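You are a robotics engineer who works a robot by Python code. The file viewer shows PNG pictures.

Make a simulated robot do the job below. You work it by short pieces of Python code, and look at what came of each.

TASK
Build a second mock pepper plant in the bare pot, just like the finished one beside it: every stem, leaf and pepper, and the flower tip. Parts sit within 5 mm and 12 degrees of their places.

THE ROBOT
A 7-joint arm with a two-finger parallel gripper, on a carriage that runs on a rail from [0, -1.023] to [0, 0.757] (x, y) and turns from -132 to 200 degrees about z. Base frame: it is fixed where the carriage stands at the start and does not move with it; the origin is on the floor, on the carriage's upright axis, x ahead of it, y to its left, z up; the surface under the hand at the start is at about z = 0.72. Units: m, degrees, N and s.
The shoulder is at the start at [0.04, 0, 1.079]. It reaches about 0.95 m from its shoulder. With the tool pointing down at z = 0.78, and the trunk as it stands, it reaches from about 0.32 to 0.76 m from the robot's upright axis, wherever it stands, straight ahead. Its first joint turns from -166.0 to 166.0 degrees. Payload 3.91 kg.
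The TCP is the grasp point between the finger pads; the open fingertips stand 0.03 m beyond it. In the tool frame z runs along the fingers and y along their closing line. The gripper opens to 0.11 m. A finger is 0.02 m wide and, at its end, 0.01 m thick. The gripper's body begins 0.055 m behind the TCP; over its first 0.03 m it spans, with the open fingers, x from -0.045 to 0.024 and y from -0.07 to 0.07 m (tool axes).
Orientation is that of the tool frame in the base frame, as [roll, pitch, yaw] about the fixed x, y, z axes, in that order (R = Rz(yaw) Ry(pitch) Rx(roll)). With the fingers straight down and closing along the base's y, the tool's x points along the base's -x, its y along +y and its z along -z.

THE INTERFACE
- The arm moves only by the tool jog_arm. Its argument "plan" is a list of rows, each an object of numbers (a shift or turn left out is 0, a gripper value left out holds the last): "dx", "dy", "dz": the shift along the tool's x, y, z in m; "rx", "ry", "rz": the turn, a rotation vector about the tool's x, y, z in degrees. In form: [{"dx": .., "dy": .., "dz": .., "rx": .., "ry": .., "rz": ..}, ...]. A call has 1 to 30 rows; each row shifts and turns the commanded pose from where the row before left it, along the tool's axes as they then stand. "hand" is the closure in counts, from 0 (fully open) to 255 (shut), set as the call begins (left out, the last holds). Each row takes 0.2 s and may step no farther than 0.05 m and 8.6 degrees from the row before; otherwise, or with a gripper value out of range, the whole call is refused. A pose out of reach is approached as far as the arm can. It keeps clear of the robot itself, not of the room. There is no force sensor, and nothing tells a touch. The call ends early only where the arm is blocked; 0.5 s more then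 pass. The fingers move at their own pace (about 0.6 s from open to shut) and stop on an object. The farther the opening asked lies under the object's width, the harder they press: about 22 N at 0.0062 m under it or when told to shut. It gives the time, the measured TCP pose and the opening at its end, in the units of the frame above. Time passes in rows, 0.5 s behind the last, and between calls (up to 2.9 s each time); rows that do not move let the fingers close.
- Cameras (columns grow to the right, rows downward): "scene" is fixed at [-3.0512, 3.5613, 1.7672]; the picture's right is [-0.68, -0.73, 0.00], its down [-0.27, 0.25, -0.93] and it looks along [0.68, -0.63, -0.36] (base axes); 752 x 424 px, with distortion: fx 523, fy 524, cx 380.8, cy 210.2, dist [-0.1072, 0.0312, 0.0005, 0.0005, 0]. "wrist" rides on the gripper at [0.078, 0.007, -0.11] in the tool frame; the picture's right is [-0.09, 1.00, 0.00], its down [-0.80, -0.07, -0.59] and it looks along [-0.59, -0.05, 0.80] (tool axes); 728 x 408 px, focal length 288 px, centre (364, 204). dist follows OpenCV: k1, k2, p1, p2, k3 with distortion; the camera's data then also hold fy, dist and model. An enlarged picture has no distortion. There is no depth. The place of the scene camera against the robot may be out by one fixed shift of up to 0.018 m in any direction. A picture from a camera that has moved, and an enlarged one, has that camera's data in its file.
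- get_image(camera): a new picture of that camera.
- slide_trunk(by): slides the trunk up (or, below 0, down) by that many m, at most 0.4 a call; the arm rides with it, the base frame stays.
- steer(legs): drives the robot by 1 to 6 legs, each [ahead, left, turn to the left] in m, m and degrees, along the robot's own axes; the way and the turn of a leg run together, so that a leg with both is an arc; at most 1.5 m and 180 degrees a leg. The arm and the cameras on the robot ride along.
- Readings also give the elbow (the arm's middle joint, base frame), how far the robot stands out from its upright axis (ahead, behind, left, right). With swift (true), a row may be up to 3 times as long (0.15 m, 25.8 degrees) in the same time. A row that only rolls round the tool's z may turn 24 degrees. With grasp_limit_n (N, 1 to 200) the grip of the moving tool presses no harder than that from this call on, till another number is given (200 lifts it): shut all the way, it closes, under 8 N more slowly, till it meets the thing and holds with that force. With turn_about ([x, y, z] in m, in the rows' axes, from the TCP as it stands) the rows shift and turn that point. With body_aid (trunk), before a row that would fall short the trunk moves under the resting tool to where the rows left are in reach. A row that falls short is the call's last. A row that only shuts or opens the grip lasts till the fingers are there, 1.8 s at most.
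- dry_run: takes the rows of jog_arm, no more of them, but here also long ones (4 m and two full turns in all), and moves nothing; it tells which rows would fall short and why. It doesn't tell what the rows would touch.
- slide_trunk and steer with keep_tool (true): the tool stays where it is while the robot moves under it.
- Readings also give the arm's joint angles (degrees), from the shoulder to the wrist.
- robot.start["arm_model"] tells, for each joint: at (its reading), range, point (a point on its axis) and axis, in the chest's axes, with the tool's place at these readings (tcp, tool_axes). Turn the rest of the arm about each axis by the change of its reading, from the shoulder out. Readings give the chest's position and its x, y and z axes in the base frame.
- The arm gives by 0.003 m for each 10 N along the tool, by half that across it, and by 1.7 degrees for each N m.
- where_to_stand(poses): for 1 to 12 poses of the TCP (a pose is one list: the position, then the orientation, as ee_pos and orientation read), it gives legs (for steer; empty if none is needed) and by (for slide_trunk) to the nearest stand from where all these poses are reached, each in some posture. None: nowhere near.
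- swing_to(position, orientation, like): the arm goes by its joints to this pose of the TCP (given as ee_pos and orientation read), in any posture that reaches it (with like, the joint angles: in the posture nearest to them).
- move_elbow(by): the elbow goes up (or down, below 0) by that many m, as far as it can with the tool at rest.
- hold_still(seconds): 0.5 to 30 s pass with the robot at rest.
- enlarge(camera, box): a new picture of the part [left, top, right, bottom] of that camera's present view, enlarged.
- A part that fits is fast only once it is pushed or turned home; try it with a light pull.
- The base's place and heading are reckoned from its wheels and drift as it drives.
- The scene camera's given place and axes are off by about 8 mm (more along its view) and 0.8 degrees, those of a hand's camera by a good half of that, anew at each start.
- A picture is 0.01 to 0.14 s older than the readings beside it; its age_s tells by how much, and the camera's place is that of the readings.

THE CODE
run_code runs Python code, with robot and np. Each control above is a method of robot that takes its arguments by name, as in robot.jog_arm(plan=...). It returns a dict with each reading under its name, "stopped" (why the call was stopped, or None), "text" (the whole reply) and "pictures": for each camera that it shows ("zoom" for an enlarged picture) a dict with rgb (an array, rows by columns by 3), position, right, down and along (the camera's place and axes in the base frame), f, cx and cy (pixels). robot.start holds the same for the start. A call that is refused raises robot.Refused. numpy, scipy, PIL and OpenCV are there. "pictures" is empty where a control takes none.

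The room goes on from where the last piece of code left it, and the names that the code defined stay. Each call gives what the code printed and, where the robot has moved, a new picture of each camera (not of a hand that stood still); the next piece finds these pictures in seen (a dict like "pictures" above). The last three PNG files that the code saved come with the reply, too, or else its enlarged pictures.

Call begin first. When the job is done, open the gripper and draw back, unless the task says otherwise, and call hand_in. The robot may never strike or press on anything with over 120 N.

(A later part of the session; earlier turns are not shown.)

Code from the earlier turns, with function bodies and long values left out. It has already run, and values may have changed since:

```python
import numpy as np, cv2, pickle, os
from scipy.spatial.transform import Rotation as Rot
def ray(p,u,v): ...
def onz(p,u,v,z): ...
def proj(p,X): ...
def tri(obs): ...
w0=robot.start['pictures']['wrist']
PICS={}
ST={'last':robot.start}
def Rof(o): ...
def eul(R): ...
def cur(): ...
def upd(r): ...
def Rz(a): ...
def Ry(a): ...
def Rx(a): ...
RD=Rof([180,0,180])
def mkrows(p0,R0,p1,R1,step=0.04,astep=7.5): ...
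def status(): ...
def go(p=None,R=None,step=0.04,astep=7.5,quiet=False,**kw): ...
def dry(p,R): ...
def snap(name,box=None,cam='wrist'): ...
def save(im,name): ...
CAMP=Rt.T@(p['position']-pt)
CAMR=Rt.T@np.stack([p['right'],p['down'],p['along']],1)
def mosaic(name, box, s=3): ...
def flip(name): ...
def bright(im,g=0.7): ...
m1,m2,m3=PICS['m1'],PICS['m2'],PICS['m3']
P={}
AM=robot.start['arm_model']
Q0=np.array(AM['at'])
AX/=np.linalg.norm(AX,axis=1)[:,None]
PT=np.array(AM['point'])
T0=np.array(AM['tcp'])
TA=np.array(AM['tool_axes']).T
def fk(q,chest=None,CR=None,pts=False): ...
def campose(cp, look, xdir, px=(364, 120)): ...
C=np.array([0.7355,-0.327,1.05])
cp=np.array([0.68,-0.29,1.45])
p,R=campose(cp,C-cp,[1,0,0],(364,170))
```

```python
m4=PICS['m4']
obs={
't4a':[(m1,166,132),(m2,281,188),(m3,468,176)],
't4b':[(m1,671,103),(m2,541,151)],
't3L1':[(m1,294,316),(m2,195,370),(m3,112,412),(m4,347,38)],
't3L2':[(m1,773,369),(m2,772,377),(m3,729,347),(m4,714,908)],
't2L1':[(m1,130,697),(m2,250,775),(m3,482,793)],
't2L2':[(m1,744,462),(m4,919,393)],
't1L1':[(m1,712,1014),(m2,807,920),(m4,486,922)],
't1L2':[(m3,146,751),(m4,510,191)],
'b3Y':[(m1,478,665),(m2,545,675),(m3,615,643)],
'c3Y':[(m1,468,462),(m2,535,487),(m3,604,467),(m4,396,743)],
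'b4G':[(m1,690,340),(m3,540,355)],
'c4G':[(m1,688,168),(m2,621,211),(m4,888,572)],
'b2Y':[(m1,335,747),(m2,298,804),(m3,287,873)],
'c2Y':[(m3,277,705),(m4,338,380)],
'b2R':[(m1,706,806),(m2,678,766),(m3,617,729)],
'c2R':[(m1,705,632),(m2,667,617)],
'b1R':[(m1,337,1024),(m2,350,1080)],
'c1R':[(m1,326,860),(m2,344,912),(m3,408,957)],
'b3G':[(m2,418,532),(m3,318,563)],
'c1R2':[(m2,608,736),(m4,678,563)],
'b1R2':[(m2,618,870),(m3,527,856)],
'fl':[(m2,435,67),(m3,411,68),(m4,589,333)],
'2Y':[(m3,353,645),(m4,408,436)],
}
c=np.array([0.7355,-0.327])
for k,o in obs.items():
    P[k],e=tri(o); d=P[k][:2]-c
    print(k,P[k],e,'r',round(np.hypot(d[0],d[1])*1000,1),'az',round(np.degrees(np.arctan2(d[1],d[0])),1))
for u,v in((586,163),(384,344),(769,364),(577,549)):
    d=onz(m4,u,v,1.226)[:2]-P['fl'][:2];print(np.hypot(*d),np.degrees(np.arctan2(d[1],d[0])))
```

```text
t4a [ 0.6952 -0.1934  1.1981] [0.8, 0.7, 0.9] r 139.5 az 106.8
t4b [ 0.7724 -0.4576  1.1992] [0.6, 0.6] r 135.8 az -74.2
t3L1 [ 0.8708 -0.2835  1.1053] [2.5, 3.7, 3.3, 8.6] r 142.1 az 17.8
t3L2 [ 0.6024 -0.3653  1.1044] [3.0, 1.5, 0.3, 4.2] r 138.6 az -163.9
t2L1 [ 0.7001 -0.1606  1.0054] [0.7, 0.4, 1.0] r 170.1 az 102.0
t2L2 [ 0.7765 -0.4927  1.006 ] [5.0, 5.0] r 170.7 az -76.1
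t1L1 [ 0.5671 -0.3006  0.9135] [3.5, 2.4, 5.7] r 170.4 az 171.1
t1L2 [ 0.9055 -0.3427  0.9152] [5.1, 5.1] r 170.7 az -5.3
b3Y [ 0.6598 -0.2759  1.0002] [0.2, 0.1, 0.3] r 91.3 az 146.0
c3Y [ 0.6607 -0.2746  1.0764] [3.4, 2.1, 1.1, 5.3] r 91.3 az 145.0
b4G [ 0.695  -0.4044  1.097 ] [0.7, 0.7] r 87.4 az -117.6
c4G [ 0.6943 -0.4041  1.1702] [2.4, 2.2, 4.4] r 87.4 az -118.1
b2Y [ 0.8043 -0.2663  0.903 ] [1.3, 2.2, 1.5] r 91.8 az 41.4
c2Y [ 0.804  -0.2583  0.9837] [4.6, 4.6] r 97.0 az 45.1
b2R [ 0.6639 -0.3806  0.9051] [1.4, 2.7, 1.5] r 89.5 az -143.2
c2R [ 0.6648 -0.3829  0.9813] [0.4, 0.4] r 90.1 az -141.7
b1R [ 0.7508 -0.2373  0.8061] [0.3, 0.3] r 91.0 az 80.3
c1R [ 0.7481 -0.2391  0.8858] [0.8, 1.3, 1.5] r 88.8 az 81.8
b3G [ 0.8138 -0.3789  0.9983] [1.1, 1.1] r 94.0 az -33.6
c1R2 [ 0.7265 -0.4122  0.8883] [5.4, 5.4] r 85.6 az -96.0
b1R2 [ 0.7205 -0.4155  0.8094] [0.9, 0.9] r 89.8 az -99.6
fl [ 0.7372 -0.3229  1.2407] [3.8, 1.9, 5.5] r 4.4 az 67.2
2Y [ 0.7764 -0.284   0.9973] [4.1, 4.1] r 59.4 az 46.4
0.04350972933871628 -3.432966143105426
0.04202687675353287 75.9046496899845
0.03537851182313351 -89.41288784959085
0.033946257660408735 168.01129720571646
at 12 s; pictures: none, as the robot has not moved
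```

```python
r=go([0.58,-0.05,1.33],None)
r=go([0.5,0.1,1.25],Rz(90)@Rz(180)@RD) if False else None
print(dry([0.52,0.1,1.25],Rz(-90)@RD))
r=go([0.52,0.1,1.25],Rz(-90)@RD)
R=Ry(15)@RD
print(dry([0.43,0.36,1.08],R))
r=go([0.43,0.36,1.08],R)
mosaic('r1',[120,0,620,270],3);save(PICS['r1'],'r1')
```

```text
go err mm [ 2.9  1.2 -1.6] deg 0.44 w 0.1099 q [-49.7, 5.5, -57.4, 87.7, 1.1, 51.3, 172.8]
every row is in reach
go err mm [-0.4 -0.5 -0.6] deg 0.41 w 0.1099 q [-43.3, 17.0, -41.6, 79.8, 11.3, 87.0, 92.6]
every row is in reach
go err mm [-1.8 -1.3  0.2] deg 0.27 w 0.1099 q [-49.5, 31.3, -15.2, 83.2, 16.6, 79.7, 30.5]
at 21 s; pictures: scene, wrist, r1.png
```

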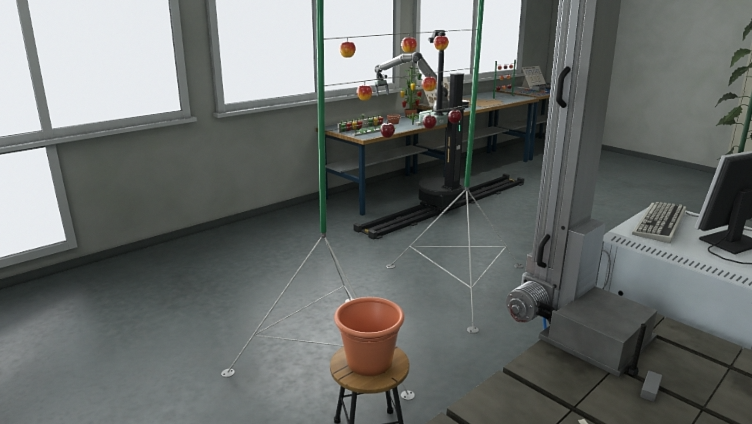

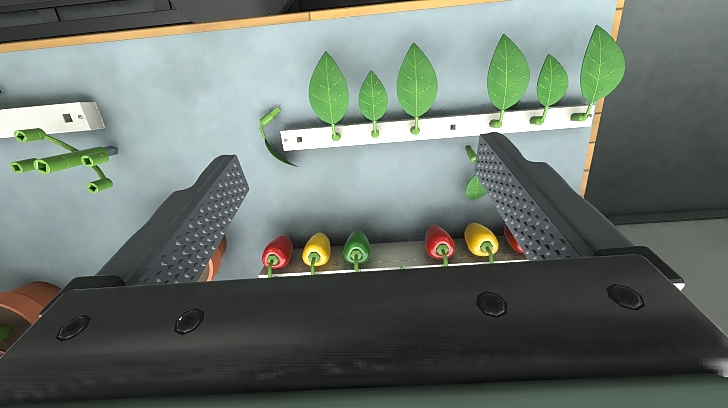

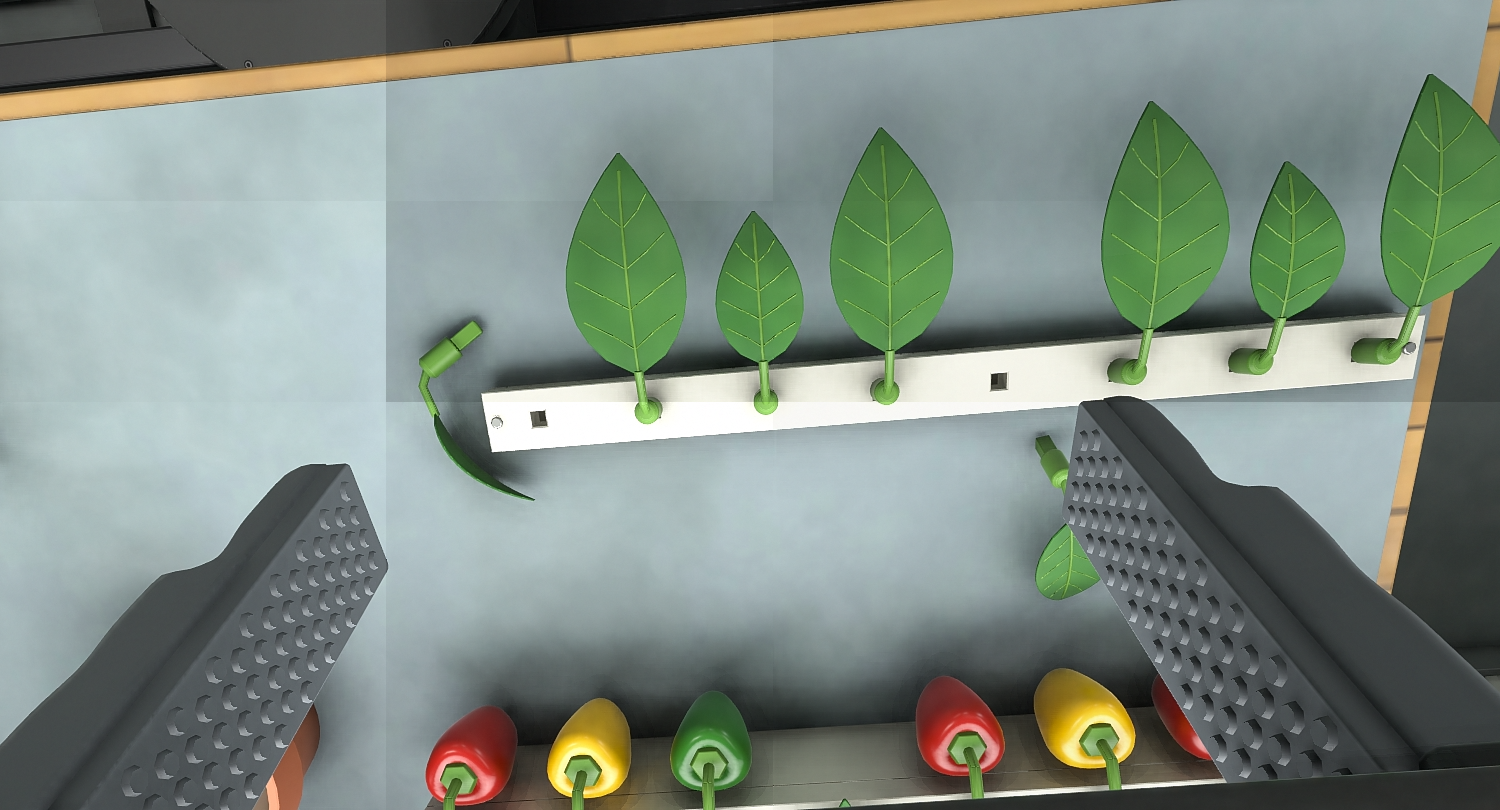

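```python
r1=PICS['r1'];s1a=PICS['s1a'];s1b=PICS['s1b']
H={}
H['L0'],e=tri([(r1,539,419),(s1b,246,255)]);print(H['L0'],e)
H['L4'],e=tri([(r1,998,381),(s1b,576,226)]);print(H['L4'],e)
z6=PICS.get('z6')
H['S0'],e=tri([(PICS['s1'],143.5,104),(w0,129,38)]);print(H['S0'],e)
H['S1'],e=tri([(s1a,77,256),(w0,223,28)]);print(H['S1'],e)
H['S2'],e=tri([(s1a,251,239),(w0,319.5,17)]);print(H['S2'],e)
H['S3'],e=tri([(s1a,429,222),(w0,420,7)]);print(H['S3'],e)
def zoomat(name,X,s=6,ref=None):
    pt,Rt=cur(); cp=pt+Rt@CAMP; CR=Rt@CAMR
    d=CR.T@(np.array(X)-cp); u=364+288.2*d[0]/d[2]; v=204+288.2*d[1]/d[2]
    w=int(round(728/s));h=int(round(408/s))
    if d[2]<0 or not(0<u<728 and 0<v<408): return None
    l=int(np.clip(u-w/2,0,728-w));t=int(np.clip(v-h/2,0,408-h))
    return snap(name,[l,t,l+w,t+h])
a=zoomat('t1',H['L0']);b=zoomat('t2',H['L4'])
```

```text
[0.4417 0.2492 0.7591] [0.8, 0.8]
[0.4416 0.4819 0.757 ] [0.6, 0.6]
[ 0.375  -0.4187  0.8301] [1.3, 1.3]
[ 0.3783 -0.3323  0.7819] [2.3, 2.3]
[ 0.3784 -0.2141  0.7692] [2.6, 2.6]
[ 0.3786 -0.0899  0.7677] [2.3, 2.3]
at 21 s; pictures: 075_zoom.png, 076_zoom.png
```

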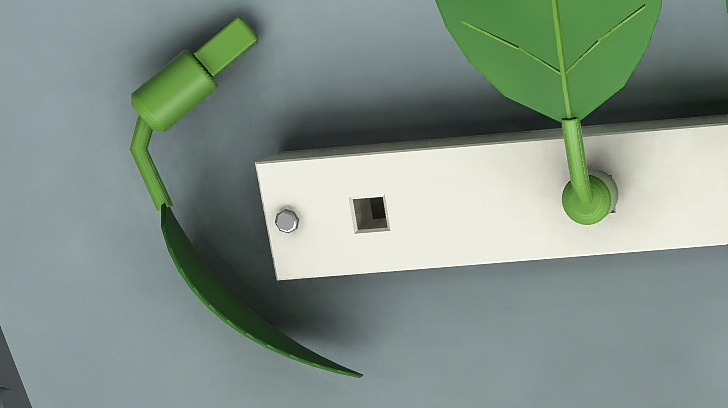

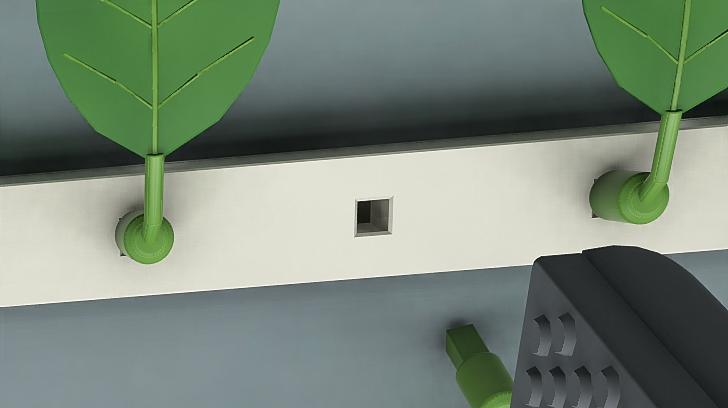

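```python
def findhole(p,X,dbg=False):
    im=p['rgb'].astype(np.float32); u,v=proj(p,X)
    g=cv2.GaussianBlur(im.min(2),(0,0),0.8)
    rad=p['f']*0.013/np.linalg.norm(X-p['position'])
    yy,xx=np.mgrid[:g.shape[0],:g.shape[1]]
    near=np.hypot(xx-u,yy-v)<rad*1.2
    if near.sum()<50: return None
    w=np.percentile(g[near],80)
    m=(g>w*0.90).astype(np.uint8)
    cs,hi=cv2.findContours(m,cv2.RETR_CCOMP,cv2.CHAIN_APPROX_NONE)
    best=None
    for c,h in zip(cs,hi[0]):
        if h[3]<0: continue
        A=cv2.contourArea(c)
        if A<0.1*rad**2 or A>3*rad**2: continue
        hull=cv2.convexHull(c); M=cv2.moments(hull); cc=np.array([M['m10']/M['m00'],M['m01']/M['m00']])
        d=np.hypot(*(cc-[u,v]))
        if d<rad*1.0 and (best is None or d<best[0]): best=(d,hull,cc)
    if best is None: return None
    hull=best[1]
    for eps in np.linspace(0.02,0.15,14):
        q=cv2.approxPolyDP(hull,eps*cv2.arcLength(hull,True),True)
        if len(q)==4: break
    return best[2]+0.5,q[:,0]+0.5
CAL=[]
def calview(tag,names):
    for n in names:
        p=zoomat(f'{tag}_{n}',H[n])
        if p is None: continue
        h=findhole(p,H[n])
        if h is None: print(tag,n,'none');continue
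        CAL.append((tag,n,h[0],h[1]))
def sheet(items,name,cols=6,sz=200):
    tiles=[]
    for p,c,q,lab in items:
        im=p['rgb']; r_=max(30,np.abs(q-c).max()*2) if q is not None else 80
        k=sz/(2*r_);M=np.array([[k,0,sz/2-k*(c[0]-.5)],[0,k,sz/2-k*(c[1]-.5)]])
        t=cv2.warpAffine(im,M,(sz,sz),flags=cv2.INTER_CUBIC)
        if q is not None:
            for a in q: cv2.circle(t,tuple(int(x) for x in (a-c)*k+sz/2),2,(255,0,0),-1)
        cv2.circle(t,(sz//2,sz//2),2,(255,0,0),-1);cv2.putText(t,lab,(3,14),0,0.45,(0,0,255),1)
        tiles.append(t)
    while len(tiles)%cols: tiles.append(np.zeros((sz,sz,3),np.uint8))
    save(np.vstack([np.hstack(tiles[i:i+cols]) for i in range(0,len(tiles),cols)]),name)
calview('c0',['L0','L4'])
views=[('c1',[0.40,0.30,0.90],RD),('c2',[0.44,0.27,0.87],Ry(12)@RD),('c3',[0.45,0.33,0.92],Rz(-60)@RD),('c4',[0.47,0.33,0.93],Rz(-110)@RD),
('c5',[0.50,0.30,0.93],Rz(-150)@Ry(-10)@RD),('c6',[0.47,0.32,0.95],Rz(-70)@Ry(20)@RD),('c7',[0.42,0.26,0.95],Rz(0)@Ry(25)@RD),('c8',[0.44,0.22,0.93],Rz(70)@RD),('c9',[0.48,0.21,0.93],Rz(120)@RD),('c10',[0.45,0.25,0.95],Rz(60)@Ry(25)@RD)]
for tag,p,R in views:
    d=dry(p,R)
    if not d.startswith('every'): print(tag,d);continue
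    go(p,R); robot.hold_still(seconds=0.5); upd(robot.hold_still(seconds=0.5)); calview(tag,['L0','L4'])
sheet([(PICS[f'{t}_{n}'],c,q,t+n) for t,n,c,q in CAL],'sheet')
```

```text
go err mm [ 1.5  1.3 -0.5] deg 0.14 w 0.1099 q [-53.1, 33.5, -16.3, 113.2, 15.4, 35.4, 26.6]
go err mm [-1.9 -0.8 -1.2] deg 0.37 w 0.1099 q [-40.3, 41.8, -11.7, 103.5, 19.3, 47.6, 16.3]
go err mm [ 1.4 -0.5  1.1] deg 0.41 w 0.1099 q [-62.0, 40.3, -31.4, 100.9, 27.3, 46.8, 77.7]
go err mm [1.  0.7 2.7] deg 0.32 w 0.1099 q [-67.2, 44.4, -42.2, 97.6, 36.6, 52.4, 120.0]
go err mm [-1.7  0.1 -2.3] deg 0.4 w 0.1099 q [-64.7, 54.2, -50.8, 87.6, 40.7, 69.7, 154.6]
c5 L0 none
c5 L4 none
go err mm [ 0.2  1.3 -0.3] deg 0.22 w 0.1099 q [-48.5, 36.2, -25.5, 101.9, 45.9, 52.0, 66.2]
go err mm [ 0.1 -2.1  1.8] deg 0.28 w 0.1099 q [-40.8, 36.8, -16.1, 99.3, 21.9, 69.9, 13.9]
go err mm [ 0.9  0.7 -1. ] deg 0.51 w 0.1099 q [-33.7, 27.7, -5.5, 115.2, 3.9, 37.2, -44.8]
go err mm [0.3 0.2 1. ] deg 0.33 w 0.1099 q [-19.2, 31.0, 7.8, 109.0, -5.7, 40.5, -89.8]
c9 L0 none
c9 L4 none
go err mm [-1.8 -1.  -1.4] deg 0.26 w 0.1099 q [-44.1, 39.1, -11.7, 94.3, -3.8, 69.6, -24.5]
c10 L4 none
at 50 s; pictures: scene, wrist, sheet.png
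```

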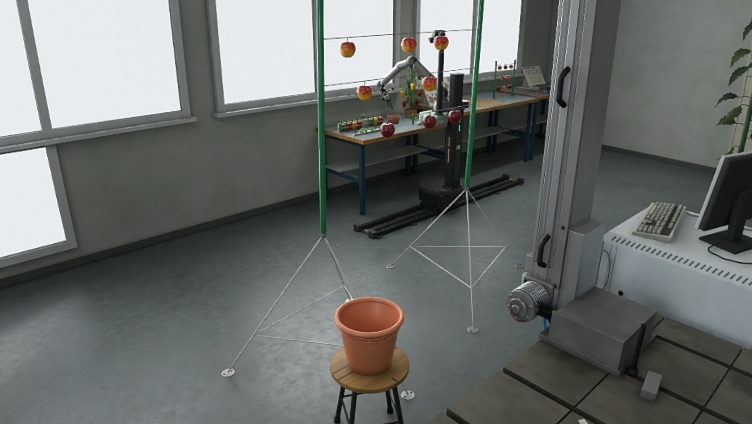

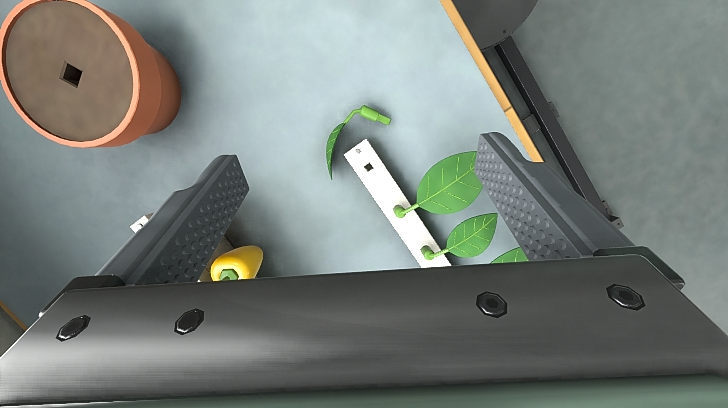

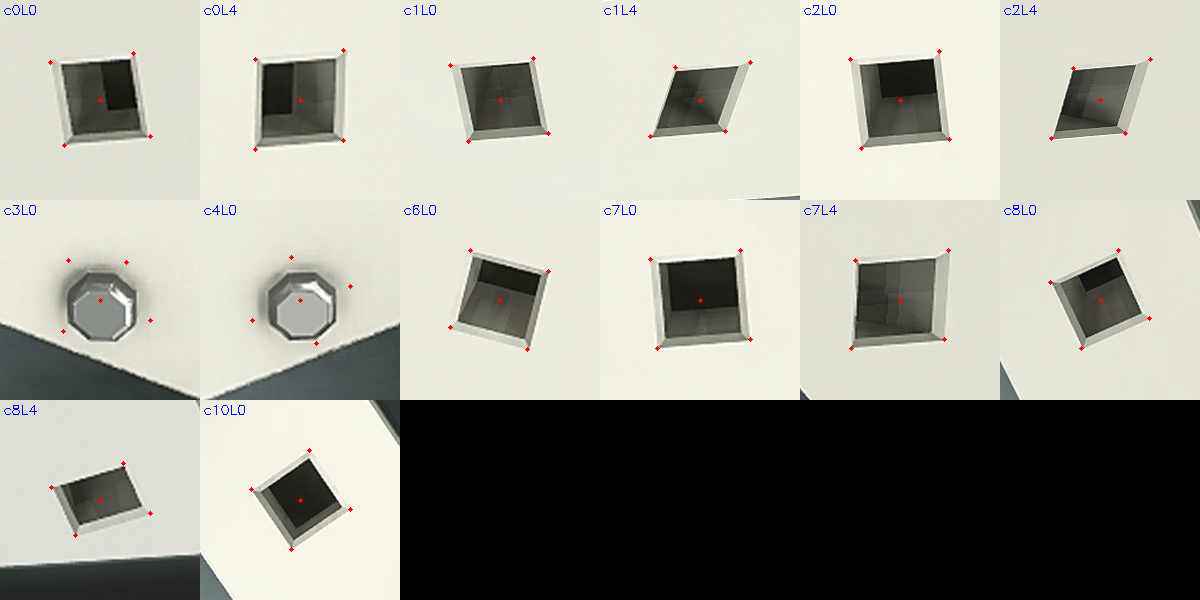

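```python
from scipy.optimize import least_squares
CC=np.zeros(7)  # rotvec (deg), shift (mm) in the camera frame, focal scale (per mille)
def fix(p,cc=None):
    cc=CC if cc is None else cc
    if 'raw' in p: p=p['raw']
    M=np.stack([p['right'],p['down'],p['along']],1); U,_,Vt=np.linalg.svd(M);M=U@Vt
    M2=M@Rot.from_rotvec(cc[:3],degrees=True).as_matrix()
    q=dict(p);q.update(raw=p,position=p['position']+M@cc[3:6]/1000,right=M2[:,0],down=M2[:,1],along=M2[:,2],f=p['f']*(1+cc[6]/1000))
    return q
def qcent(q):
    h=np.c_[q,np.ones(4)];x=np.cross(np.cross(h[0],h[2]),np.cross(h[1],h[3]));return x[:2]/x[2]
def calfit(CAL,usef=False):
    names=sorted({n for _,n,_,_ in CAL})
    def res(x):
        cc=np.r_[x[:6],x[6] if usef else 0];out=[]
        for t,n,c,q in CAL:
            p=fix(PICS[f'{t}_{n}'],cc);X=x[7+3*names.index(n):10+3*names.index(n)]/1000
            out+=list((proj(p,X)-c)/p['f']*((X-p['position'])@p['along'])*1000)
        return np.r_[out,x[6]*1e-3]
    s=least_squares(res,np.r_[CC,np.concatenate([H[n] for n in names])*1000],loss='soft_l1',f_scale=0.5)
    r=s.fun[:-1].reshape(-1,2)
    for (t,n,_,_),e in zip(CAL,r): print(t,n,e.round(2),end=' | ')
    print();print('cc',s.x[:7],'rms',r.std())
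    cov=np.linalg.pinv(s.jac.T@s.jac)*r.var();print('sd',np.sqrt(np.diag(cov)))
    return s.x[:7],{n:s.x[7+3*i:10+3*i]/1000 for i,n in enumerate(names)}
CAL=[c for c in CAL if c[0] not in('c3','c4')]
CC,h=calfit(CAL);H.update(h);print(h)
CAL=[]
for k in list(PICS):
    if k[0]=='c' and '_' in k:
        t,n=k.split('_');f_=findhole(fix(PICS[k]),H[n])
        if f_: CAL.append((t,n,f_[0],f_[1]))
CC,h=calfit(CAL);H.update(h);print(h)
calfit(CAL,True)
sheet([(PICS[f'{t}_{n}'],c,q,t+n) for t,n,c,q in CAL],'sheet')
```

```text
c0 L0 [ 0.19 -0.1 ] | c0 L4 [0.21 0.1 ] | c1 L0 [-1.03 -0.46] | c1 L4 [-1.12 -0.14] | c2 L0 [1.11 0.13] | c2 L4 [0.67 0.14] | c6 L0 [0.05 0.74] | c7 L0 [ 0.15 -0.15] | c7 L4 [-0.15 -0.38] | c8 L0 [0.2  0.17] | c8 L4 [-0.15  0.05] | c10 L0 [-0.77  0.03] | 
cc [-0.0329  0.5243 -0.2336  0.722  -0.011  23.2095  0.    ] rms 0.4912127225982729
sd [  0.2089   0.2304   0.3836   1.3828   1.7929   1.4346 491.2127   0.5632   0.3666   2.4622   0.9032   1.3227   1.2551]
{'L0': array([0.4514, 0.2534, 0.7424]), 'L4': array([0.4498, 0.4841, 0.7423])}
c0 L0 [0.43 0.11] | c0 L4 [ 0.12 -0.16] | c1 L0 [-0.86 -0.58] | c1 L4 [-1.55  0.14] | c2 L0 [1.06 0.34] | c2 L4 [0.13 0.21] | c3 L0 [-0.79 -1.09] | c4 L0 [0.25 1.5 ] | c5 L0 [0.42 0.12] | c6 L0 [-0.06  0.87] | c7 L0 [ 0.33 -0.61] | c7 L4 [ 0.02 -1.27] | c8 L0 [0.3  0.34] | c8 L4 [0.35 0.02] | c9 L0 [-1.11 -1.09] | c9 L4 [-1.   -0.06] | c10 L0 [-0.11  0.39] | 
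cc [-0.3691  0.4449  0.4247  0.8837 -2.8162 21.2884  0.    ] rms 0.6832900237263009
sd [  0.2295   0.286    0.334    1.7      1.8878   1.8609 683.29     0.4021   0.4725   2.3268   1.1202   1.4459   1.8788]
{'L0': array([0.4505, 0.2535, 0.7395]), 'L4': array([0.4505, 0.4851, 0.7428])}
c0 L0 [0.59 0.2 ] | c0 L4 [ 0.13 -0.12] | c1 L0 [-0.78 -0.65] | c1 L4 [-1.3   0.14] | c2 L0 [1.1  0.34] | c2 L4 [0.41 0.19] | c3 L0 [-0.75 -1.1 ] | c4 L0 [0.17 1.5 ] | c5 L0 [0.4  0.19] | c6 L0 [0.   0.82] | c7 L0 [ 0.24 -0.69] | c7 L4 [-0.11 -1.42] | c8 L0 [0.31 0.31] | c8 L4 [ 0.21 -0.08] | c9 L0 [-1.06 -1.12] | c9 L4 [-0.82 -0.04] | c10 L0 [-0.14  0.37] | 
cc [-0.4313  0.5046  0.4444  0.5632 -3.1684 22.1882 -5.4626] rms 0.6739116133596013
sd [ 0.2511  0.3057  0.3353  1.7952  1.9392  2.7112 10.4082  0.3999  0.4656  2.4065  1.1356  1.7825  1.8722]
at 50 s; pictures: sheet.png
```

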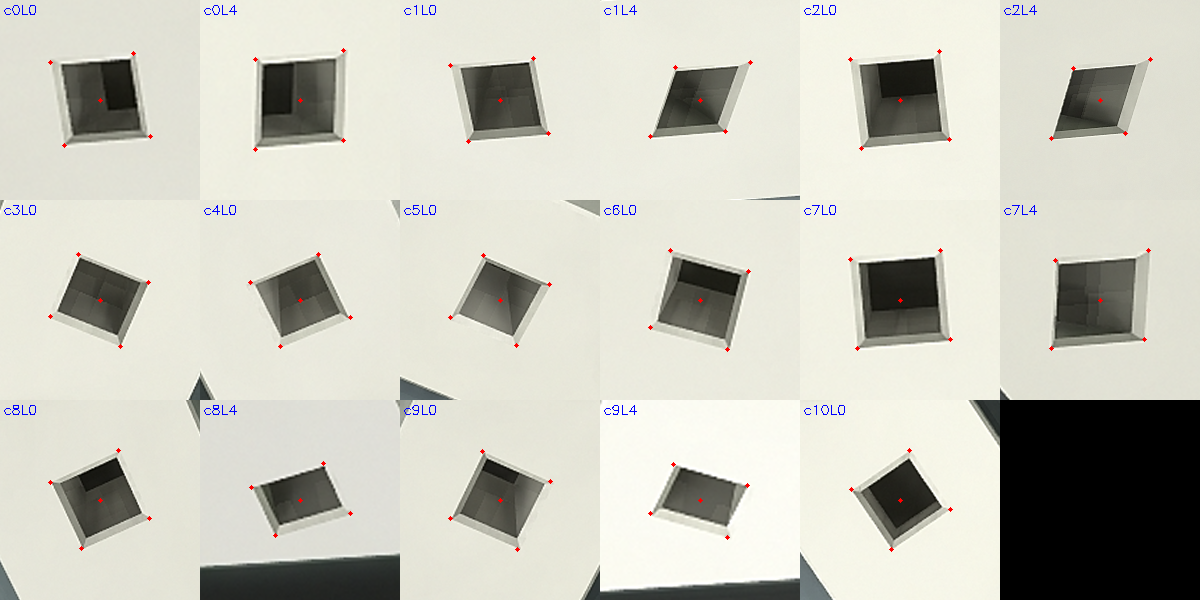

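```python
for k in ['s1','m1','m2','m3','m4']+[f'c{i}_L0' for i in range(11)]:
    p=PICS[k];pt,Rt=p['tool'];M=np.stack([p['right'],p['down'],p['along']],1)
    print(k,(Rt.T@(p['position']-pt)*1000).round(1),Rot.from_matrix(CAMR.T@Rt.T@M).as_rotvec(degrees=True).round(2))
for i in range(3):
    r=upd(robot.hold_still(seconds=0.5));p=snap('x');print(r['ee_pos'],r['orientation'],r['joint angles'],r['chest position'],p['position'],p['along'])
for i in range(6):
    r=upd(robot.jog_arm(plan=[dict(dz=-0.002*(-1)**i)]));p=snap('x');print(r['ee_pos'],r['orientation'],r['joint angles'],r['chest position'],p['position'],p['along'])
```

```text
s1 [  76.7    7.8 -109.2] [ 0. -0. -0.]
m1 [  79.5    8.4 -109.5] [  -0.07    0.02 -179.89]
m2 [  78.6    6.1 -110.3] [   0.07    0.04 -179.85]
m3 [  79.4    7.5 -109.1] [  -0.09    0.13 -179.93]
m4 [  76.9    5.1 -108.8] [0.06 0.01 0.19]
c0_L0 [  76.2    6.7 -108.9] [ 0.22 -0.06  0.07]
c1_L0 [  77.8    7.2 -109.3] [0.05 0.05 0.13]
c2_L0 [  77.     6.6 -110.3] [0.19 0.03 0.12]
c3_L0 [  78.5    7.7 -111.2] [0.07 0.18 0.19]
c4_L0 [  79.7    5.6 -108.6] [0.15 0.09 0.24]
c5_L0 [  79.3    6.9 -110.2] [0.1  0.09 0.19]
c6_L0 [  77.5    7.5 -110. ] [ 0.18 -0.05  0.07]
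c7_L0 [  76.3    7.1 -110.2] [0.12 0.05 0.17]
c8_L0 [  77.8    6.8 -111. ] [0.05 0.02 0.15]
c9_L0 [  77.2    7.1 -110.6] [ 0.16  0.22 -0.03]
c10_L0 [  77.8    6.7 -111.6] [0.05 0.04 0.07]
[0.4483, 0.249, 0.9485] [-179.9, -24.9, -120.0] [-44.1, 39.1, -11.7, 94.3, -3.8, 69.6, -24.5] [0.001, 0.0008, 1.0788] [0.4305 0.232  1.0825] [ 0.1457  0.1459 -0.9785]
[0.4483, 0.249, 0.9485] [-179.9, -24.9, -120.0] [-44.1, 39.1, -11.7, 94.3, -3.8, 69.6, -24.5] [0.001, 0.0008, 1.0788] [0.4305 0.232  1.0825] [ 0.1457  0.1459 -0.9785]
[0.4483, 0.249, 0.9485] [-179.9, -24.9, -120.0] [-44.1, 39.1, -11.7, 94.3, -3.8, 69.6, -24.5] [0.001, 0.0008, 1.0788] [0.4305 0.232  1.0825] [ 0.1457  0.1459 -0.9785]
[0.4507, 0.25, 0.95] [-179.9, -24.8, -120.0] [-44.1, 39.1, -11.7, 94.0, -3.8, 69.9, -24.5] [0.001, 0.0008, 1.0788] [0.4317 0.2342 1.0828] [ 0.1461  0.1464 -0.9784]
[0.4496, 0.2498, 0.9492] [-179.9, -24.9, -120.0] [-44.1, 39.1, -11.7, 94.2, -3.8, 69.7, -24.5] [0.001, 0.0008, 1.0788] [0.4315 0.2315 1.0812] [ 0.1454  0.1465 -0.9785]
[0.4505, 0.2515, 0.951] [-179.9, -24.8, -120.0] [-44.1, 39.1, -11.7, 94.0, -3.8, 69.9, -24.5] [0.001, 0.0008, 1.0788] [0.4321 0.2343 1.083 ] [ 0.1476  0.1461 -0.9782]
[0.4486, 0.2512, 0.9498] [-179.9, -24.9, -120.0] [-44.1, 39.2, -11.7, 94.2, -3.8, 69.6, -24.5] [0.001, 0.0008, 1.0788] [0.4304 0.2335 1.0814] [ 0.1457  0.1443 -0.9788]
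[0.4499, 0.2495, 0.951] [-179.9, -24.8, -120.0] [-44.1, 39.0, -11.7, 94.1, -3.9, 69.8, -24.5] [0.0009, 0.0008, 1.0788] [0.4298 0.2333 1.0827] [ 0.1468  0.1463 -0.9783]
[0.4494, 0.2496, 0.9494] [-179.9, -24.9, -120.0] [-44.1, 39.2, -11.6, 94.1, -3.8, 69.7, -24.5] [0.001, 0.0008, 1.0788] [0.4302 0.2329 1.0813] [ 0.1464  0.1453 -0.9785]
at 55 s; pictures: scene, wrist
```

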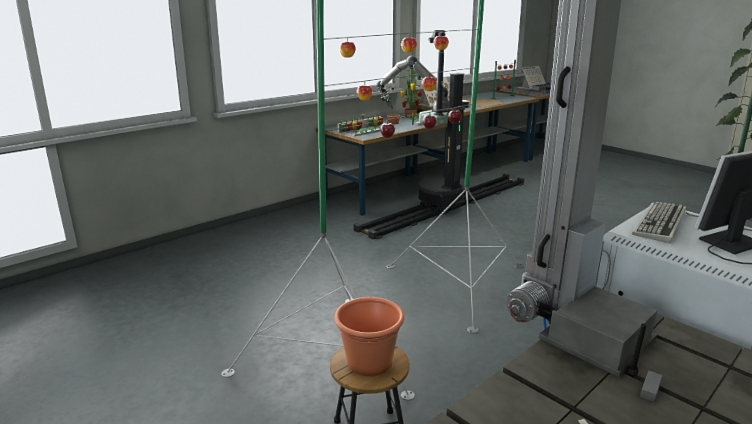

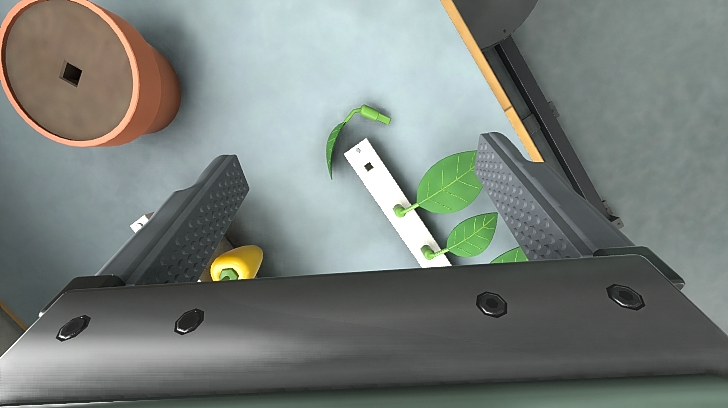

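```python
CAMP=np.array([0.078,0.007,-0.11])
Ms=[]
for k in ['s1','m4']+[f'c{i}_L0' for i in range(11)]:
    p=PICS[k];Ms.append(p['tool'][1].T@np.stack([p['right'],p['down'],p['along']],1))
CAMR=Rot.from_matrix(Ms).mean().as_matrix();print(CAMR)
ST['cmd']=(np.array([0.4495,0.2500,0.9494]),cur()[1])
def cmd(): return ST['cmd'][0].copy(),ST['cmd'][1].copy()
def resync():
    p,R=cur(); ST['cmd']=(p,R)
def go(p=None,R=None,step=0.04,astep=7.5,quiet=False,pre=0,post=0,**kw):
    p0,R0=cmd()
    p=p0 if p is None else np.array(p,float); R=R0 if R is None else R
    rows=[dict(dx=0.)]*pre+mkrows(p0,R0,p,R,step,astep)+[dict(dx=0.)]*post
    ok=True
    for i in range(0,len(rows),30):
        r=upd(robot.jog_arm(plan=rows[i:i+30],**kw))
        if r['stopped']: print('STOPPED',r['stopped']); ok=False; break
    ST['cmd']=(p,R)
    p1,R1=cur()
    e=p1-p; ea=np.linalg.norm(Rot.from_matrix(R.T@R1).as_rotvec(degrees=True))
    if not quiet or np.linalg.norm(e)>0.003 or not ok: print('go err mm',(e*1000).round(1),'deg',round(ea,2),'w',r['gripper_width'],'q',r['joint angles'])
    if not ok:
        resync(); raise RuntimeError('stopped: '+r['text'])
    return r
def dry(p,R):
    p0,R0=cmd()
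    rows=mkrows(p0,R0,np.array(p,float),R,0.05,8.5)
    if len(rows)>30: rows=mkrows(p0,R0,np.array(p,float),R,0.1,20)
    return robot.dry_run(plan=rows)['text']
def meta(p):
    p['tool']=cur();p['cmd']=cmd();p['q']=ST['last']['joint angles'];p['fk']=fk(p['q']);p['w']=ST['last']['gripper_width']
def snap(name,box=None,cam='wrist'):
    if box is None: p=robot.get_image(camera=cam)['pictures'][cam]
    else: p=robot.enlarge(camera=cam,box=[int(b) for b in box])['pictures']['zoom']
    p=dict(p); meta(p); PICS[name]=p
    return p
CAL=[]
def calview(tag,names):
    for n in names:
        p=zoomat(f'{tag}_{n}',H[n])
        if p is None: continue
        h=findhole(fix(p),H[n])
        if h is None: continue
        CAL.append((tag,n,h[0],h[1]))
views=[('d0',[0.48,0.21,0.88],Rz(120)@RD),('d1',[0.45,0.22,0.86],Rz(60)@RD),('d2',[0.44,0.22,0.95],Rz(40)@Ry(25)@RD),('d3',[0.40,0.30,0.90],RD),('d4',[0.44,0.25,0.85],RD),('d5',[0.44,0.27,0.87],Ry(20)@RD),('d6',[0.42,0.36,1.05],Ry(20)@RD),('d7',[0.36,0.33,0.9],Ry(-15)@RD),
('d8',[0.45,0.30,0.88],Rz(-60)@RD),('d9',[0.47,0.29,0.88],Rz(-110)@RD),('d10',[0.48,0.28,0.90],Rz(-150)@RD),('d11',[0.47,0.32,0.95],Rz(-70)@Ry(20)@RD),('d12',[0.42,0.22,0.90],Rx(20)@Ry(10)@RD),('d13',[0.42,0.35,0.90],Rx(-20)@Ry(10)@RD)]
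for tag,p,R in views:
    d=dry(p,R)
    if not d.startswith('every'): print(tag,d);continue
    go(p,R,post=3); calview(tag,['L0','L4'])
    q=snap('x'); print('   fk-cmd',((q['fk'][0]-p)*1000).round(1),Rot.from_matrix(q['fk'][1]@R.T).as_rotvec(degrees=True).round(2),'cam-cmd',((q['position']-R@CAMP-p)*1000).round(1),Rot.from_matrix(q['tool'][1]@R.T).as_rotvec(degrees=True).round(2))
print(len(CAL))
```

```text
[[-0.0877 -0.8013 -0.5918]
 [ 0.9961 -0.071  -0.0515]
 [-0.0007 -0.594   0.8044]]
go err mm [-0.9  0.3 -0.1] deg 0.24 w 0.1099 q [-19.2, 36.5, 8.0, 110.1, -8.7, 33.7, -87.1]
   fk-cmd [ 0.4  1.  -0.4] [ 0.05 -0.27 -0.02] cam-cmd [-1.4  1.1  0.2] [ 0.01 -0.22 -0.1 ]
go err mm [ 0.6 -1.5  0.1] deg 0.33 w 0.1099 q [-34.3, 36.8, -7.3, 114.6, 8.7, 28.9, -39.0]
   fk-cmd [-0.1  0.4 -0.7] [-0.06 -0.26 -0.17] cam-cmd [-1.   0.5 -0.8] [-0.06 -0.31 -0.1 ]
go err mm [ 0.   0.7 -0.4] deg 0.26 w 0.1099 q [-43.1, 37.9, -16.8, 97.6, 5.0, 70.3, -15.4]
   fk-cmd [ 0.7  1.6 -0.3] [-0.12 -0.19  0.22] cam-cmd [0.2 1.1 0.1] [-0.14 -0.12  0.18]
go err mm [-0.3  0.2 -1. ] deg 0.22 w 0.1099 q [-58.1, 34.1, -22.4, 113.7, 21.1, 35.9, 21.9]
   fk-cmd [ 0.5  1.  -0.8] [ 0.01 -0.26  0.04] cam-cmd [ 0.1  1.1 -0.5] [ 0.1 -0.2  0. ]
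go err mm [-0.2 -0.2 -0.3] deg 0.22 w 0.1099 q [-46.9, 40.1, -18.4, 113.2, 23.7, 30.2, 11.7]
   fk-cmd [ 0.2 -0.3 -1.6] [ 0.   -0.13  0.17] cam-cmd [-0.3 -2.2 -0.9] [ 0.  -0.2  0.1]
go err mm [ 0.3 -0.5  0.6] deg 0.1 w 0.1099 q [-41.9, 45.5, -16.4, 98.1, 24.7, 58.5, 11.5]
   fk-cmd [1.1 0.6 0.2] [-0.08 -0.07  0.03] cam-cmd [-0.4  0.7 -0.4] [-0.09  0.    0.03]
go err mm [ 0.  -0.6  0.4] deg 0.19 w 0.1099 q [-50.7, 34.2, -17.8, 84.6, 21.2, 80.5, 27.6]
   fk-cmd [ 0.4 -0.1 -0.5] [-0.17 -0.02 -0.06] cam-cmd [-0.1  0.5  0.2] [-0.09 -0.1   0.13]
go err mm [-1.8  0.6 -0.1] deg 0.28 w 0.1099 q [-74.2, 31.9, -27.3, 122.0, 6.8, 20.0, 45.5]
   fk-cmd [ 0.1  0.7 -2. ] [-0.22  0.19 -0.07] cam-cmd [-0.5  0.5 -1.3] [-0.19  0.2  -0.05]
go err mm [-0.5 -1.9  0.7] deg 0.14 w 0.1099 q [-59.5, 42.5, -30.6, 105.8, 31.9, 40.4, 70.6]
   fk-cmd [ 0.6 -0.2 -0.7] [-0.03 -0.12  0.01] cam-cmd [-0.4 -0.   0. ] [-0.09 -0.05 -0.1 ]
go err mm [-1.1 -0.5  0.1] deg 0.32 w 0.1099 q [-64.2, 47.5, -41.0, 103.2, 42.3, 46.0, 111.1]
   fk-cmd [ 0.5  1.6 -0.8] [-0.04  0.11  0.32] cam-cmd [-0.5  1.1 -0.9] [-0.09  0.03  0.3 ]
go err mm [-0.6  0.3 -1.3] deg 0.14 w 0.1099 q [-68.7, 50.3, -51.0, 102.5, 49.1, 52.4, 145.4]
   fk-cmd [ 0.5 -1.  -1.1] [ 0.03  0.06 -0.15] cam-cmd [-0.6  0.1 -2. ] [ 0.09  0.05 -0.1 ]
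go err mm [-1.6 -0.9 -1.7] deg 0.23 w 0.1099 q [-49.7, 36.5, -27.2, 102.3, 47.4, 52.5, 65.2]
   fk-cmd [-1.6 -0.9 -2. ] [ 0.05  0.21 -0.13] cam-cmd [ 0.3  0.6 -1.1] [ 0.16  0.16 -0.07]
go err mm [-1.6  0.6  0.3] deg 0.21 w 0.1099 q [-29.0, 31.9, -10.7, 118.8, 43.9, 42.0, -18.5]
   fk-cmd [-0.1  0.7  0.9] [-0.06  0.02  0.11] cam-cmd [-1.   0.1 -0.6] [-0.09  0.1   0.16]
go err mm [-1.5  0.7 -0.5] deg 0.24 w 0.1099 q [-64.0, 50.6, -28.5, 86.8, 14.3, 68.8, 34.9]
   fk-cmd [-0.8  0.1  0.4] [-0.26 -0.06 -0.06] cam-cmd [-2.2  0.5 -1.5] [-0.21  0.02 -0.11]
21
at 84 s; pictures: scene, wrist, 216_zoom.png, 220_zoom.png, 221_zoom.png
```

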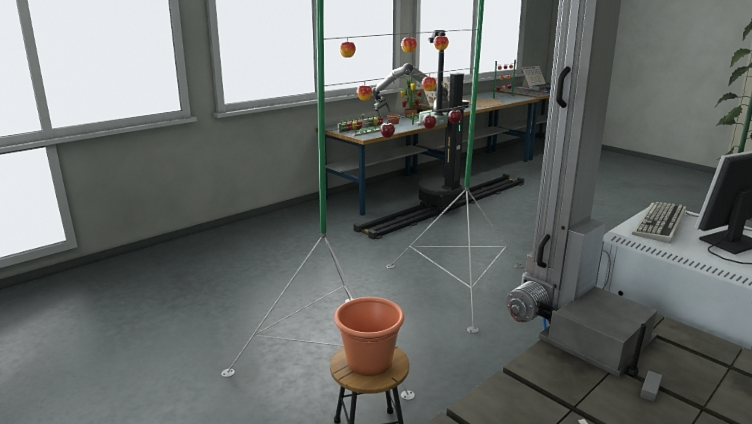

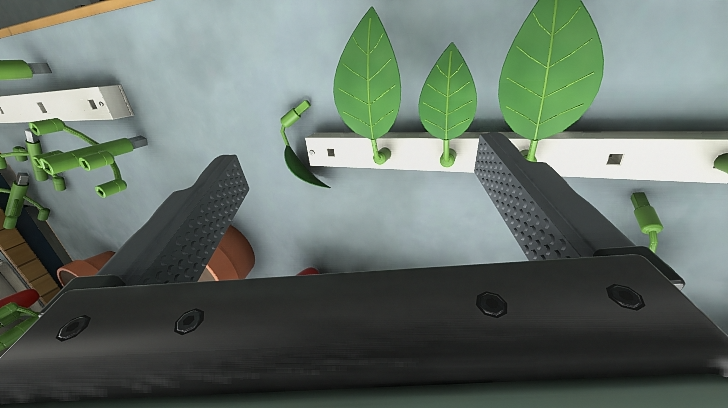

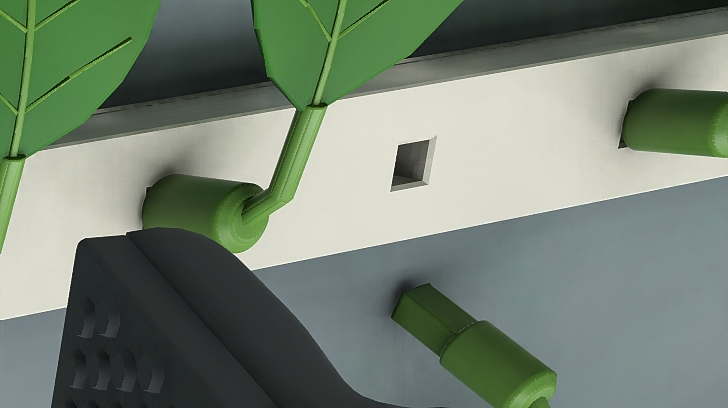

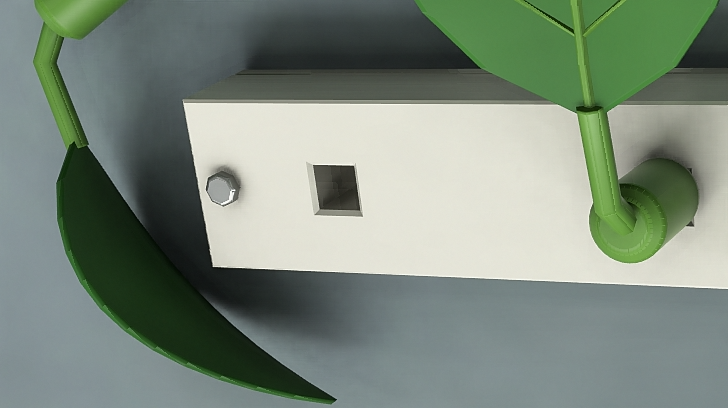

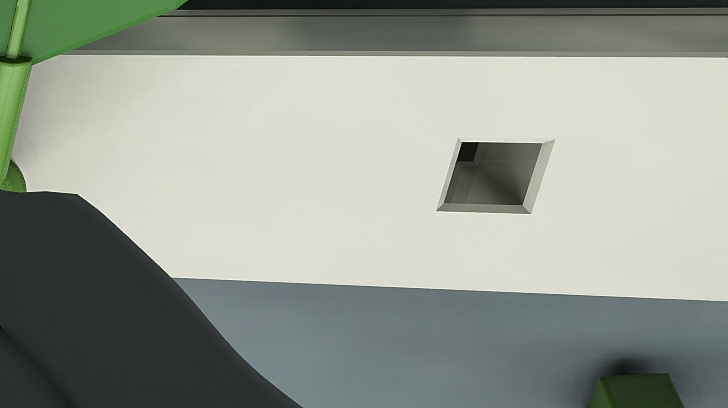

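```python
def toolpose(p,wp,wr):
    M=np.stack([p['right'],p['down'],p['along']],1); U,_,Vt=np.linalg.svd(M);M=U@Vt
    Rc=M@CAMR.T
    Rs=[p['tool'][1],Rc,p['fk'][1],p['cmd'][1]]
    R=Rot.from_matrix(Rs).mean(weights=np.array(wr,float)+1e-9).as_matrix()
    ps=[p['tool'][0],p['position']-R@CAMP,p['fk'][0]-FKB,p['cmd'][0]-CMB]
    return np.average(ps,axis=0,weights=wp),R
FKB=np.array([0.0008,0.0003,-0.0003]);CMB=np.array([0.0006,-0.0001,0.0004])
WP=[1,1,1,1];WR=[1,1,1,0]
def fix(p,cc=None):
    cc=CC if cc is None else cc
    if 'raw' in p: p=p['raw']
    if 'fk' in p:
        key=(tuple(WP),tuple(WR))
        if p.get('key')!=key: p['tp']=toolpose(p,WP,WR);p['key']=key
        t,R=p['tp'];M=R@CAMR;pos=t+R@CAMP
    else:
        M=np.stack([p['right'],p['down'],p['along']],1); U,_,Vt=np.linalg.svd(M);M=U@Vt;pos=p['position']
    M2=M@Rot.from_rotvec(cc[:3],degrees=True).as_matrix()
    q=dict(p);q.update(raw=p,position=pos+M@cc[3:6]/1000,right=M2[:,0],down=M2[:,1],along=M2[:,2],f=p['f']*(1+cc[6]/1000))
    return q
def calfit(CAL,usef=False,verb=False):
    names=sorted({n for _,n,_,_ in CAL})
    def res(x):
        cc=np.r_[x[:6],x[6] if usef else 0];out=[]
        for t,n,c,q in CAL:
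            p=fix(PICS[f'{t}_{n}'],cc);X=x[7+3*names.index(n):10+3*names.index(n)]/1000
            out+=list((proj(p,X)-c)/p['f']*((X-p['position'])@p['along'])*1000)
        return np.r_[out,x[6]*1e-3]
    s=least_squares(res,np.r_[CC,np.concatenate([H[n] for n in names])*1000],loss='soft_l1',f_scale=0.5)
    r=s.fun[:-1].reshape(-1,2)
    if verb:
        for (t,n,_,_),e in zip(CAL,r): print(t,n,e.round(2),end=' | ')
        cov=np.linalg.pinv(s.jac.T@s.jac)*r.var();print('sd',np.sqrt(np.diag(cov)))
    print('cc',s.x[:7].round(2),'rms',r.std().round(3),s.x[7:].round(1))
    return s.x[:7],{n:s.x[7+3*i:10+3*i]/1000 for i,n in enumerate(names)}
for WP,WR in [([1,0,0,0],[1,0,0,0]),([0,1,0,0],[0,1,0,0]),([0,0,1,0],[0,0,1,0]),([0,0,0,1],[0,0,0,1]),([0,0,0,1],[1,1,1,0]),([1,1,1,0],[1,1,1,0]),([1,1,2,0],[1,1,1,0]),([1,1,2,1],[1,1,1,0]),([1,1,1,1],[1,1,1,0]),([1,1,2,2],[1,1,1,0])]:
    print(WP,WR,end=' ');calfit(CAL)
sheet([(PICS[f'{t}_{n}'],c,q,t+n) for t,n,c,q in CAL],'sheet')
```

```text
[1, 0, 0, 0] [1, 0, 0, 0] cc [-0.05  0.25  0.19  2.   -1.19 22.03  0.  ] rms 0.66 [449.8 253.7 740.8 449.3 486.  741.9]
[0, 1, 0, 0] [0, 1, 0, 0] cc [ 0.05  0.4   0.43  1.46 -0.1  19.82  0.  ] rms 0.573 [450.1 254.1 741.3 450.3 487.3 742.4]
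[0, 0, 1, 0] [0, 0, 1, 0] cc [ 0.02  0.2  -0.01  2.22 -0.13 23.97  0.  ] rms 0.587 [450.3 254.  743.  449.9 484.2 742. ]
[0, 0, 0, 1] [0, 0, 0, 1] cc [-0.1   0.17  0.24  1.88 -1.08 21.37  0.  ] rms 0.666 [449.6 253.8 740.7 449.7 485.9 742.2]
[0, 0, 0, 1] [1, 1, 1, 0] cc [-0.04  0.24  0.27  1.96 -0.39 21.4   0.  ] rms 0.476 [449.9 253.8 741.8 449.9 485.4 743. ]
[1, 1, 1, 0] [1, 1, 1, 0] cc [ 0.03  0.25  0.19  2.05 -0.34 21.77  0.  ] rms 0.317 [450.  253.9 741.8 449.8 485.9 742.1]
[1, 1, 2, 0] [1, 1, 1, 0] cc [ 0.05  0.24  0.16  2.09 -0.22 22.12  0.  ] rms 0.337 [450.  254.  742.  449.8 485.6 742. ]
[1, 1, 2, 1] [1, 1, 1, 0] cc [ 0.02  0.24  0.19  2.04 -0.3  22.01  0.  ] rms 0.268 [450.  253.9 742.1 449.9 485.6 742.3]
[1, 1, 1, 1] [1, 1, 1, 0] cc [-0.    0.24  0.23  2.02 -0.46 21.78 -0.  ] rms 0.239 [450.  253.9 741.9 449.9 485.7 742.4]
[1, 1, 2, 2] [1, 1, 1, 0] cc [ 0.01  0.24  0.2   2.03 -0.33 21.98 -0.  ] rms 0.249 [450.  253.9 742.1 449.9 485.5 742.4]
at 84 s; pictures: sheet.png
```

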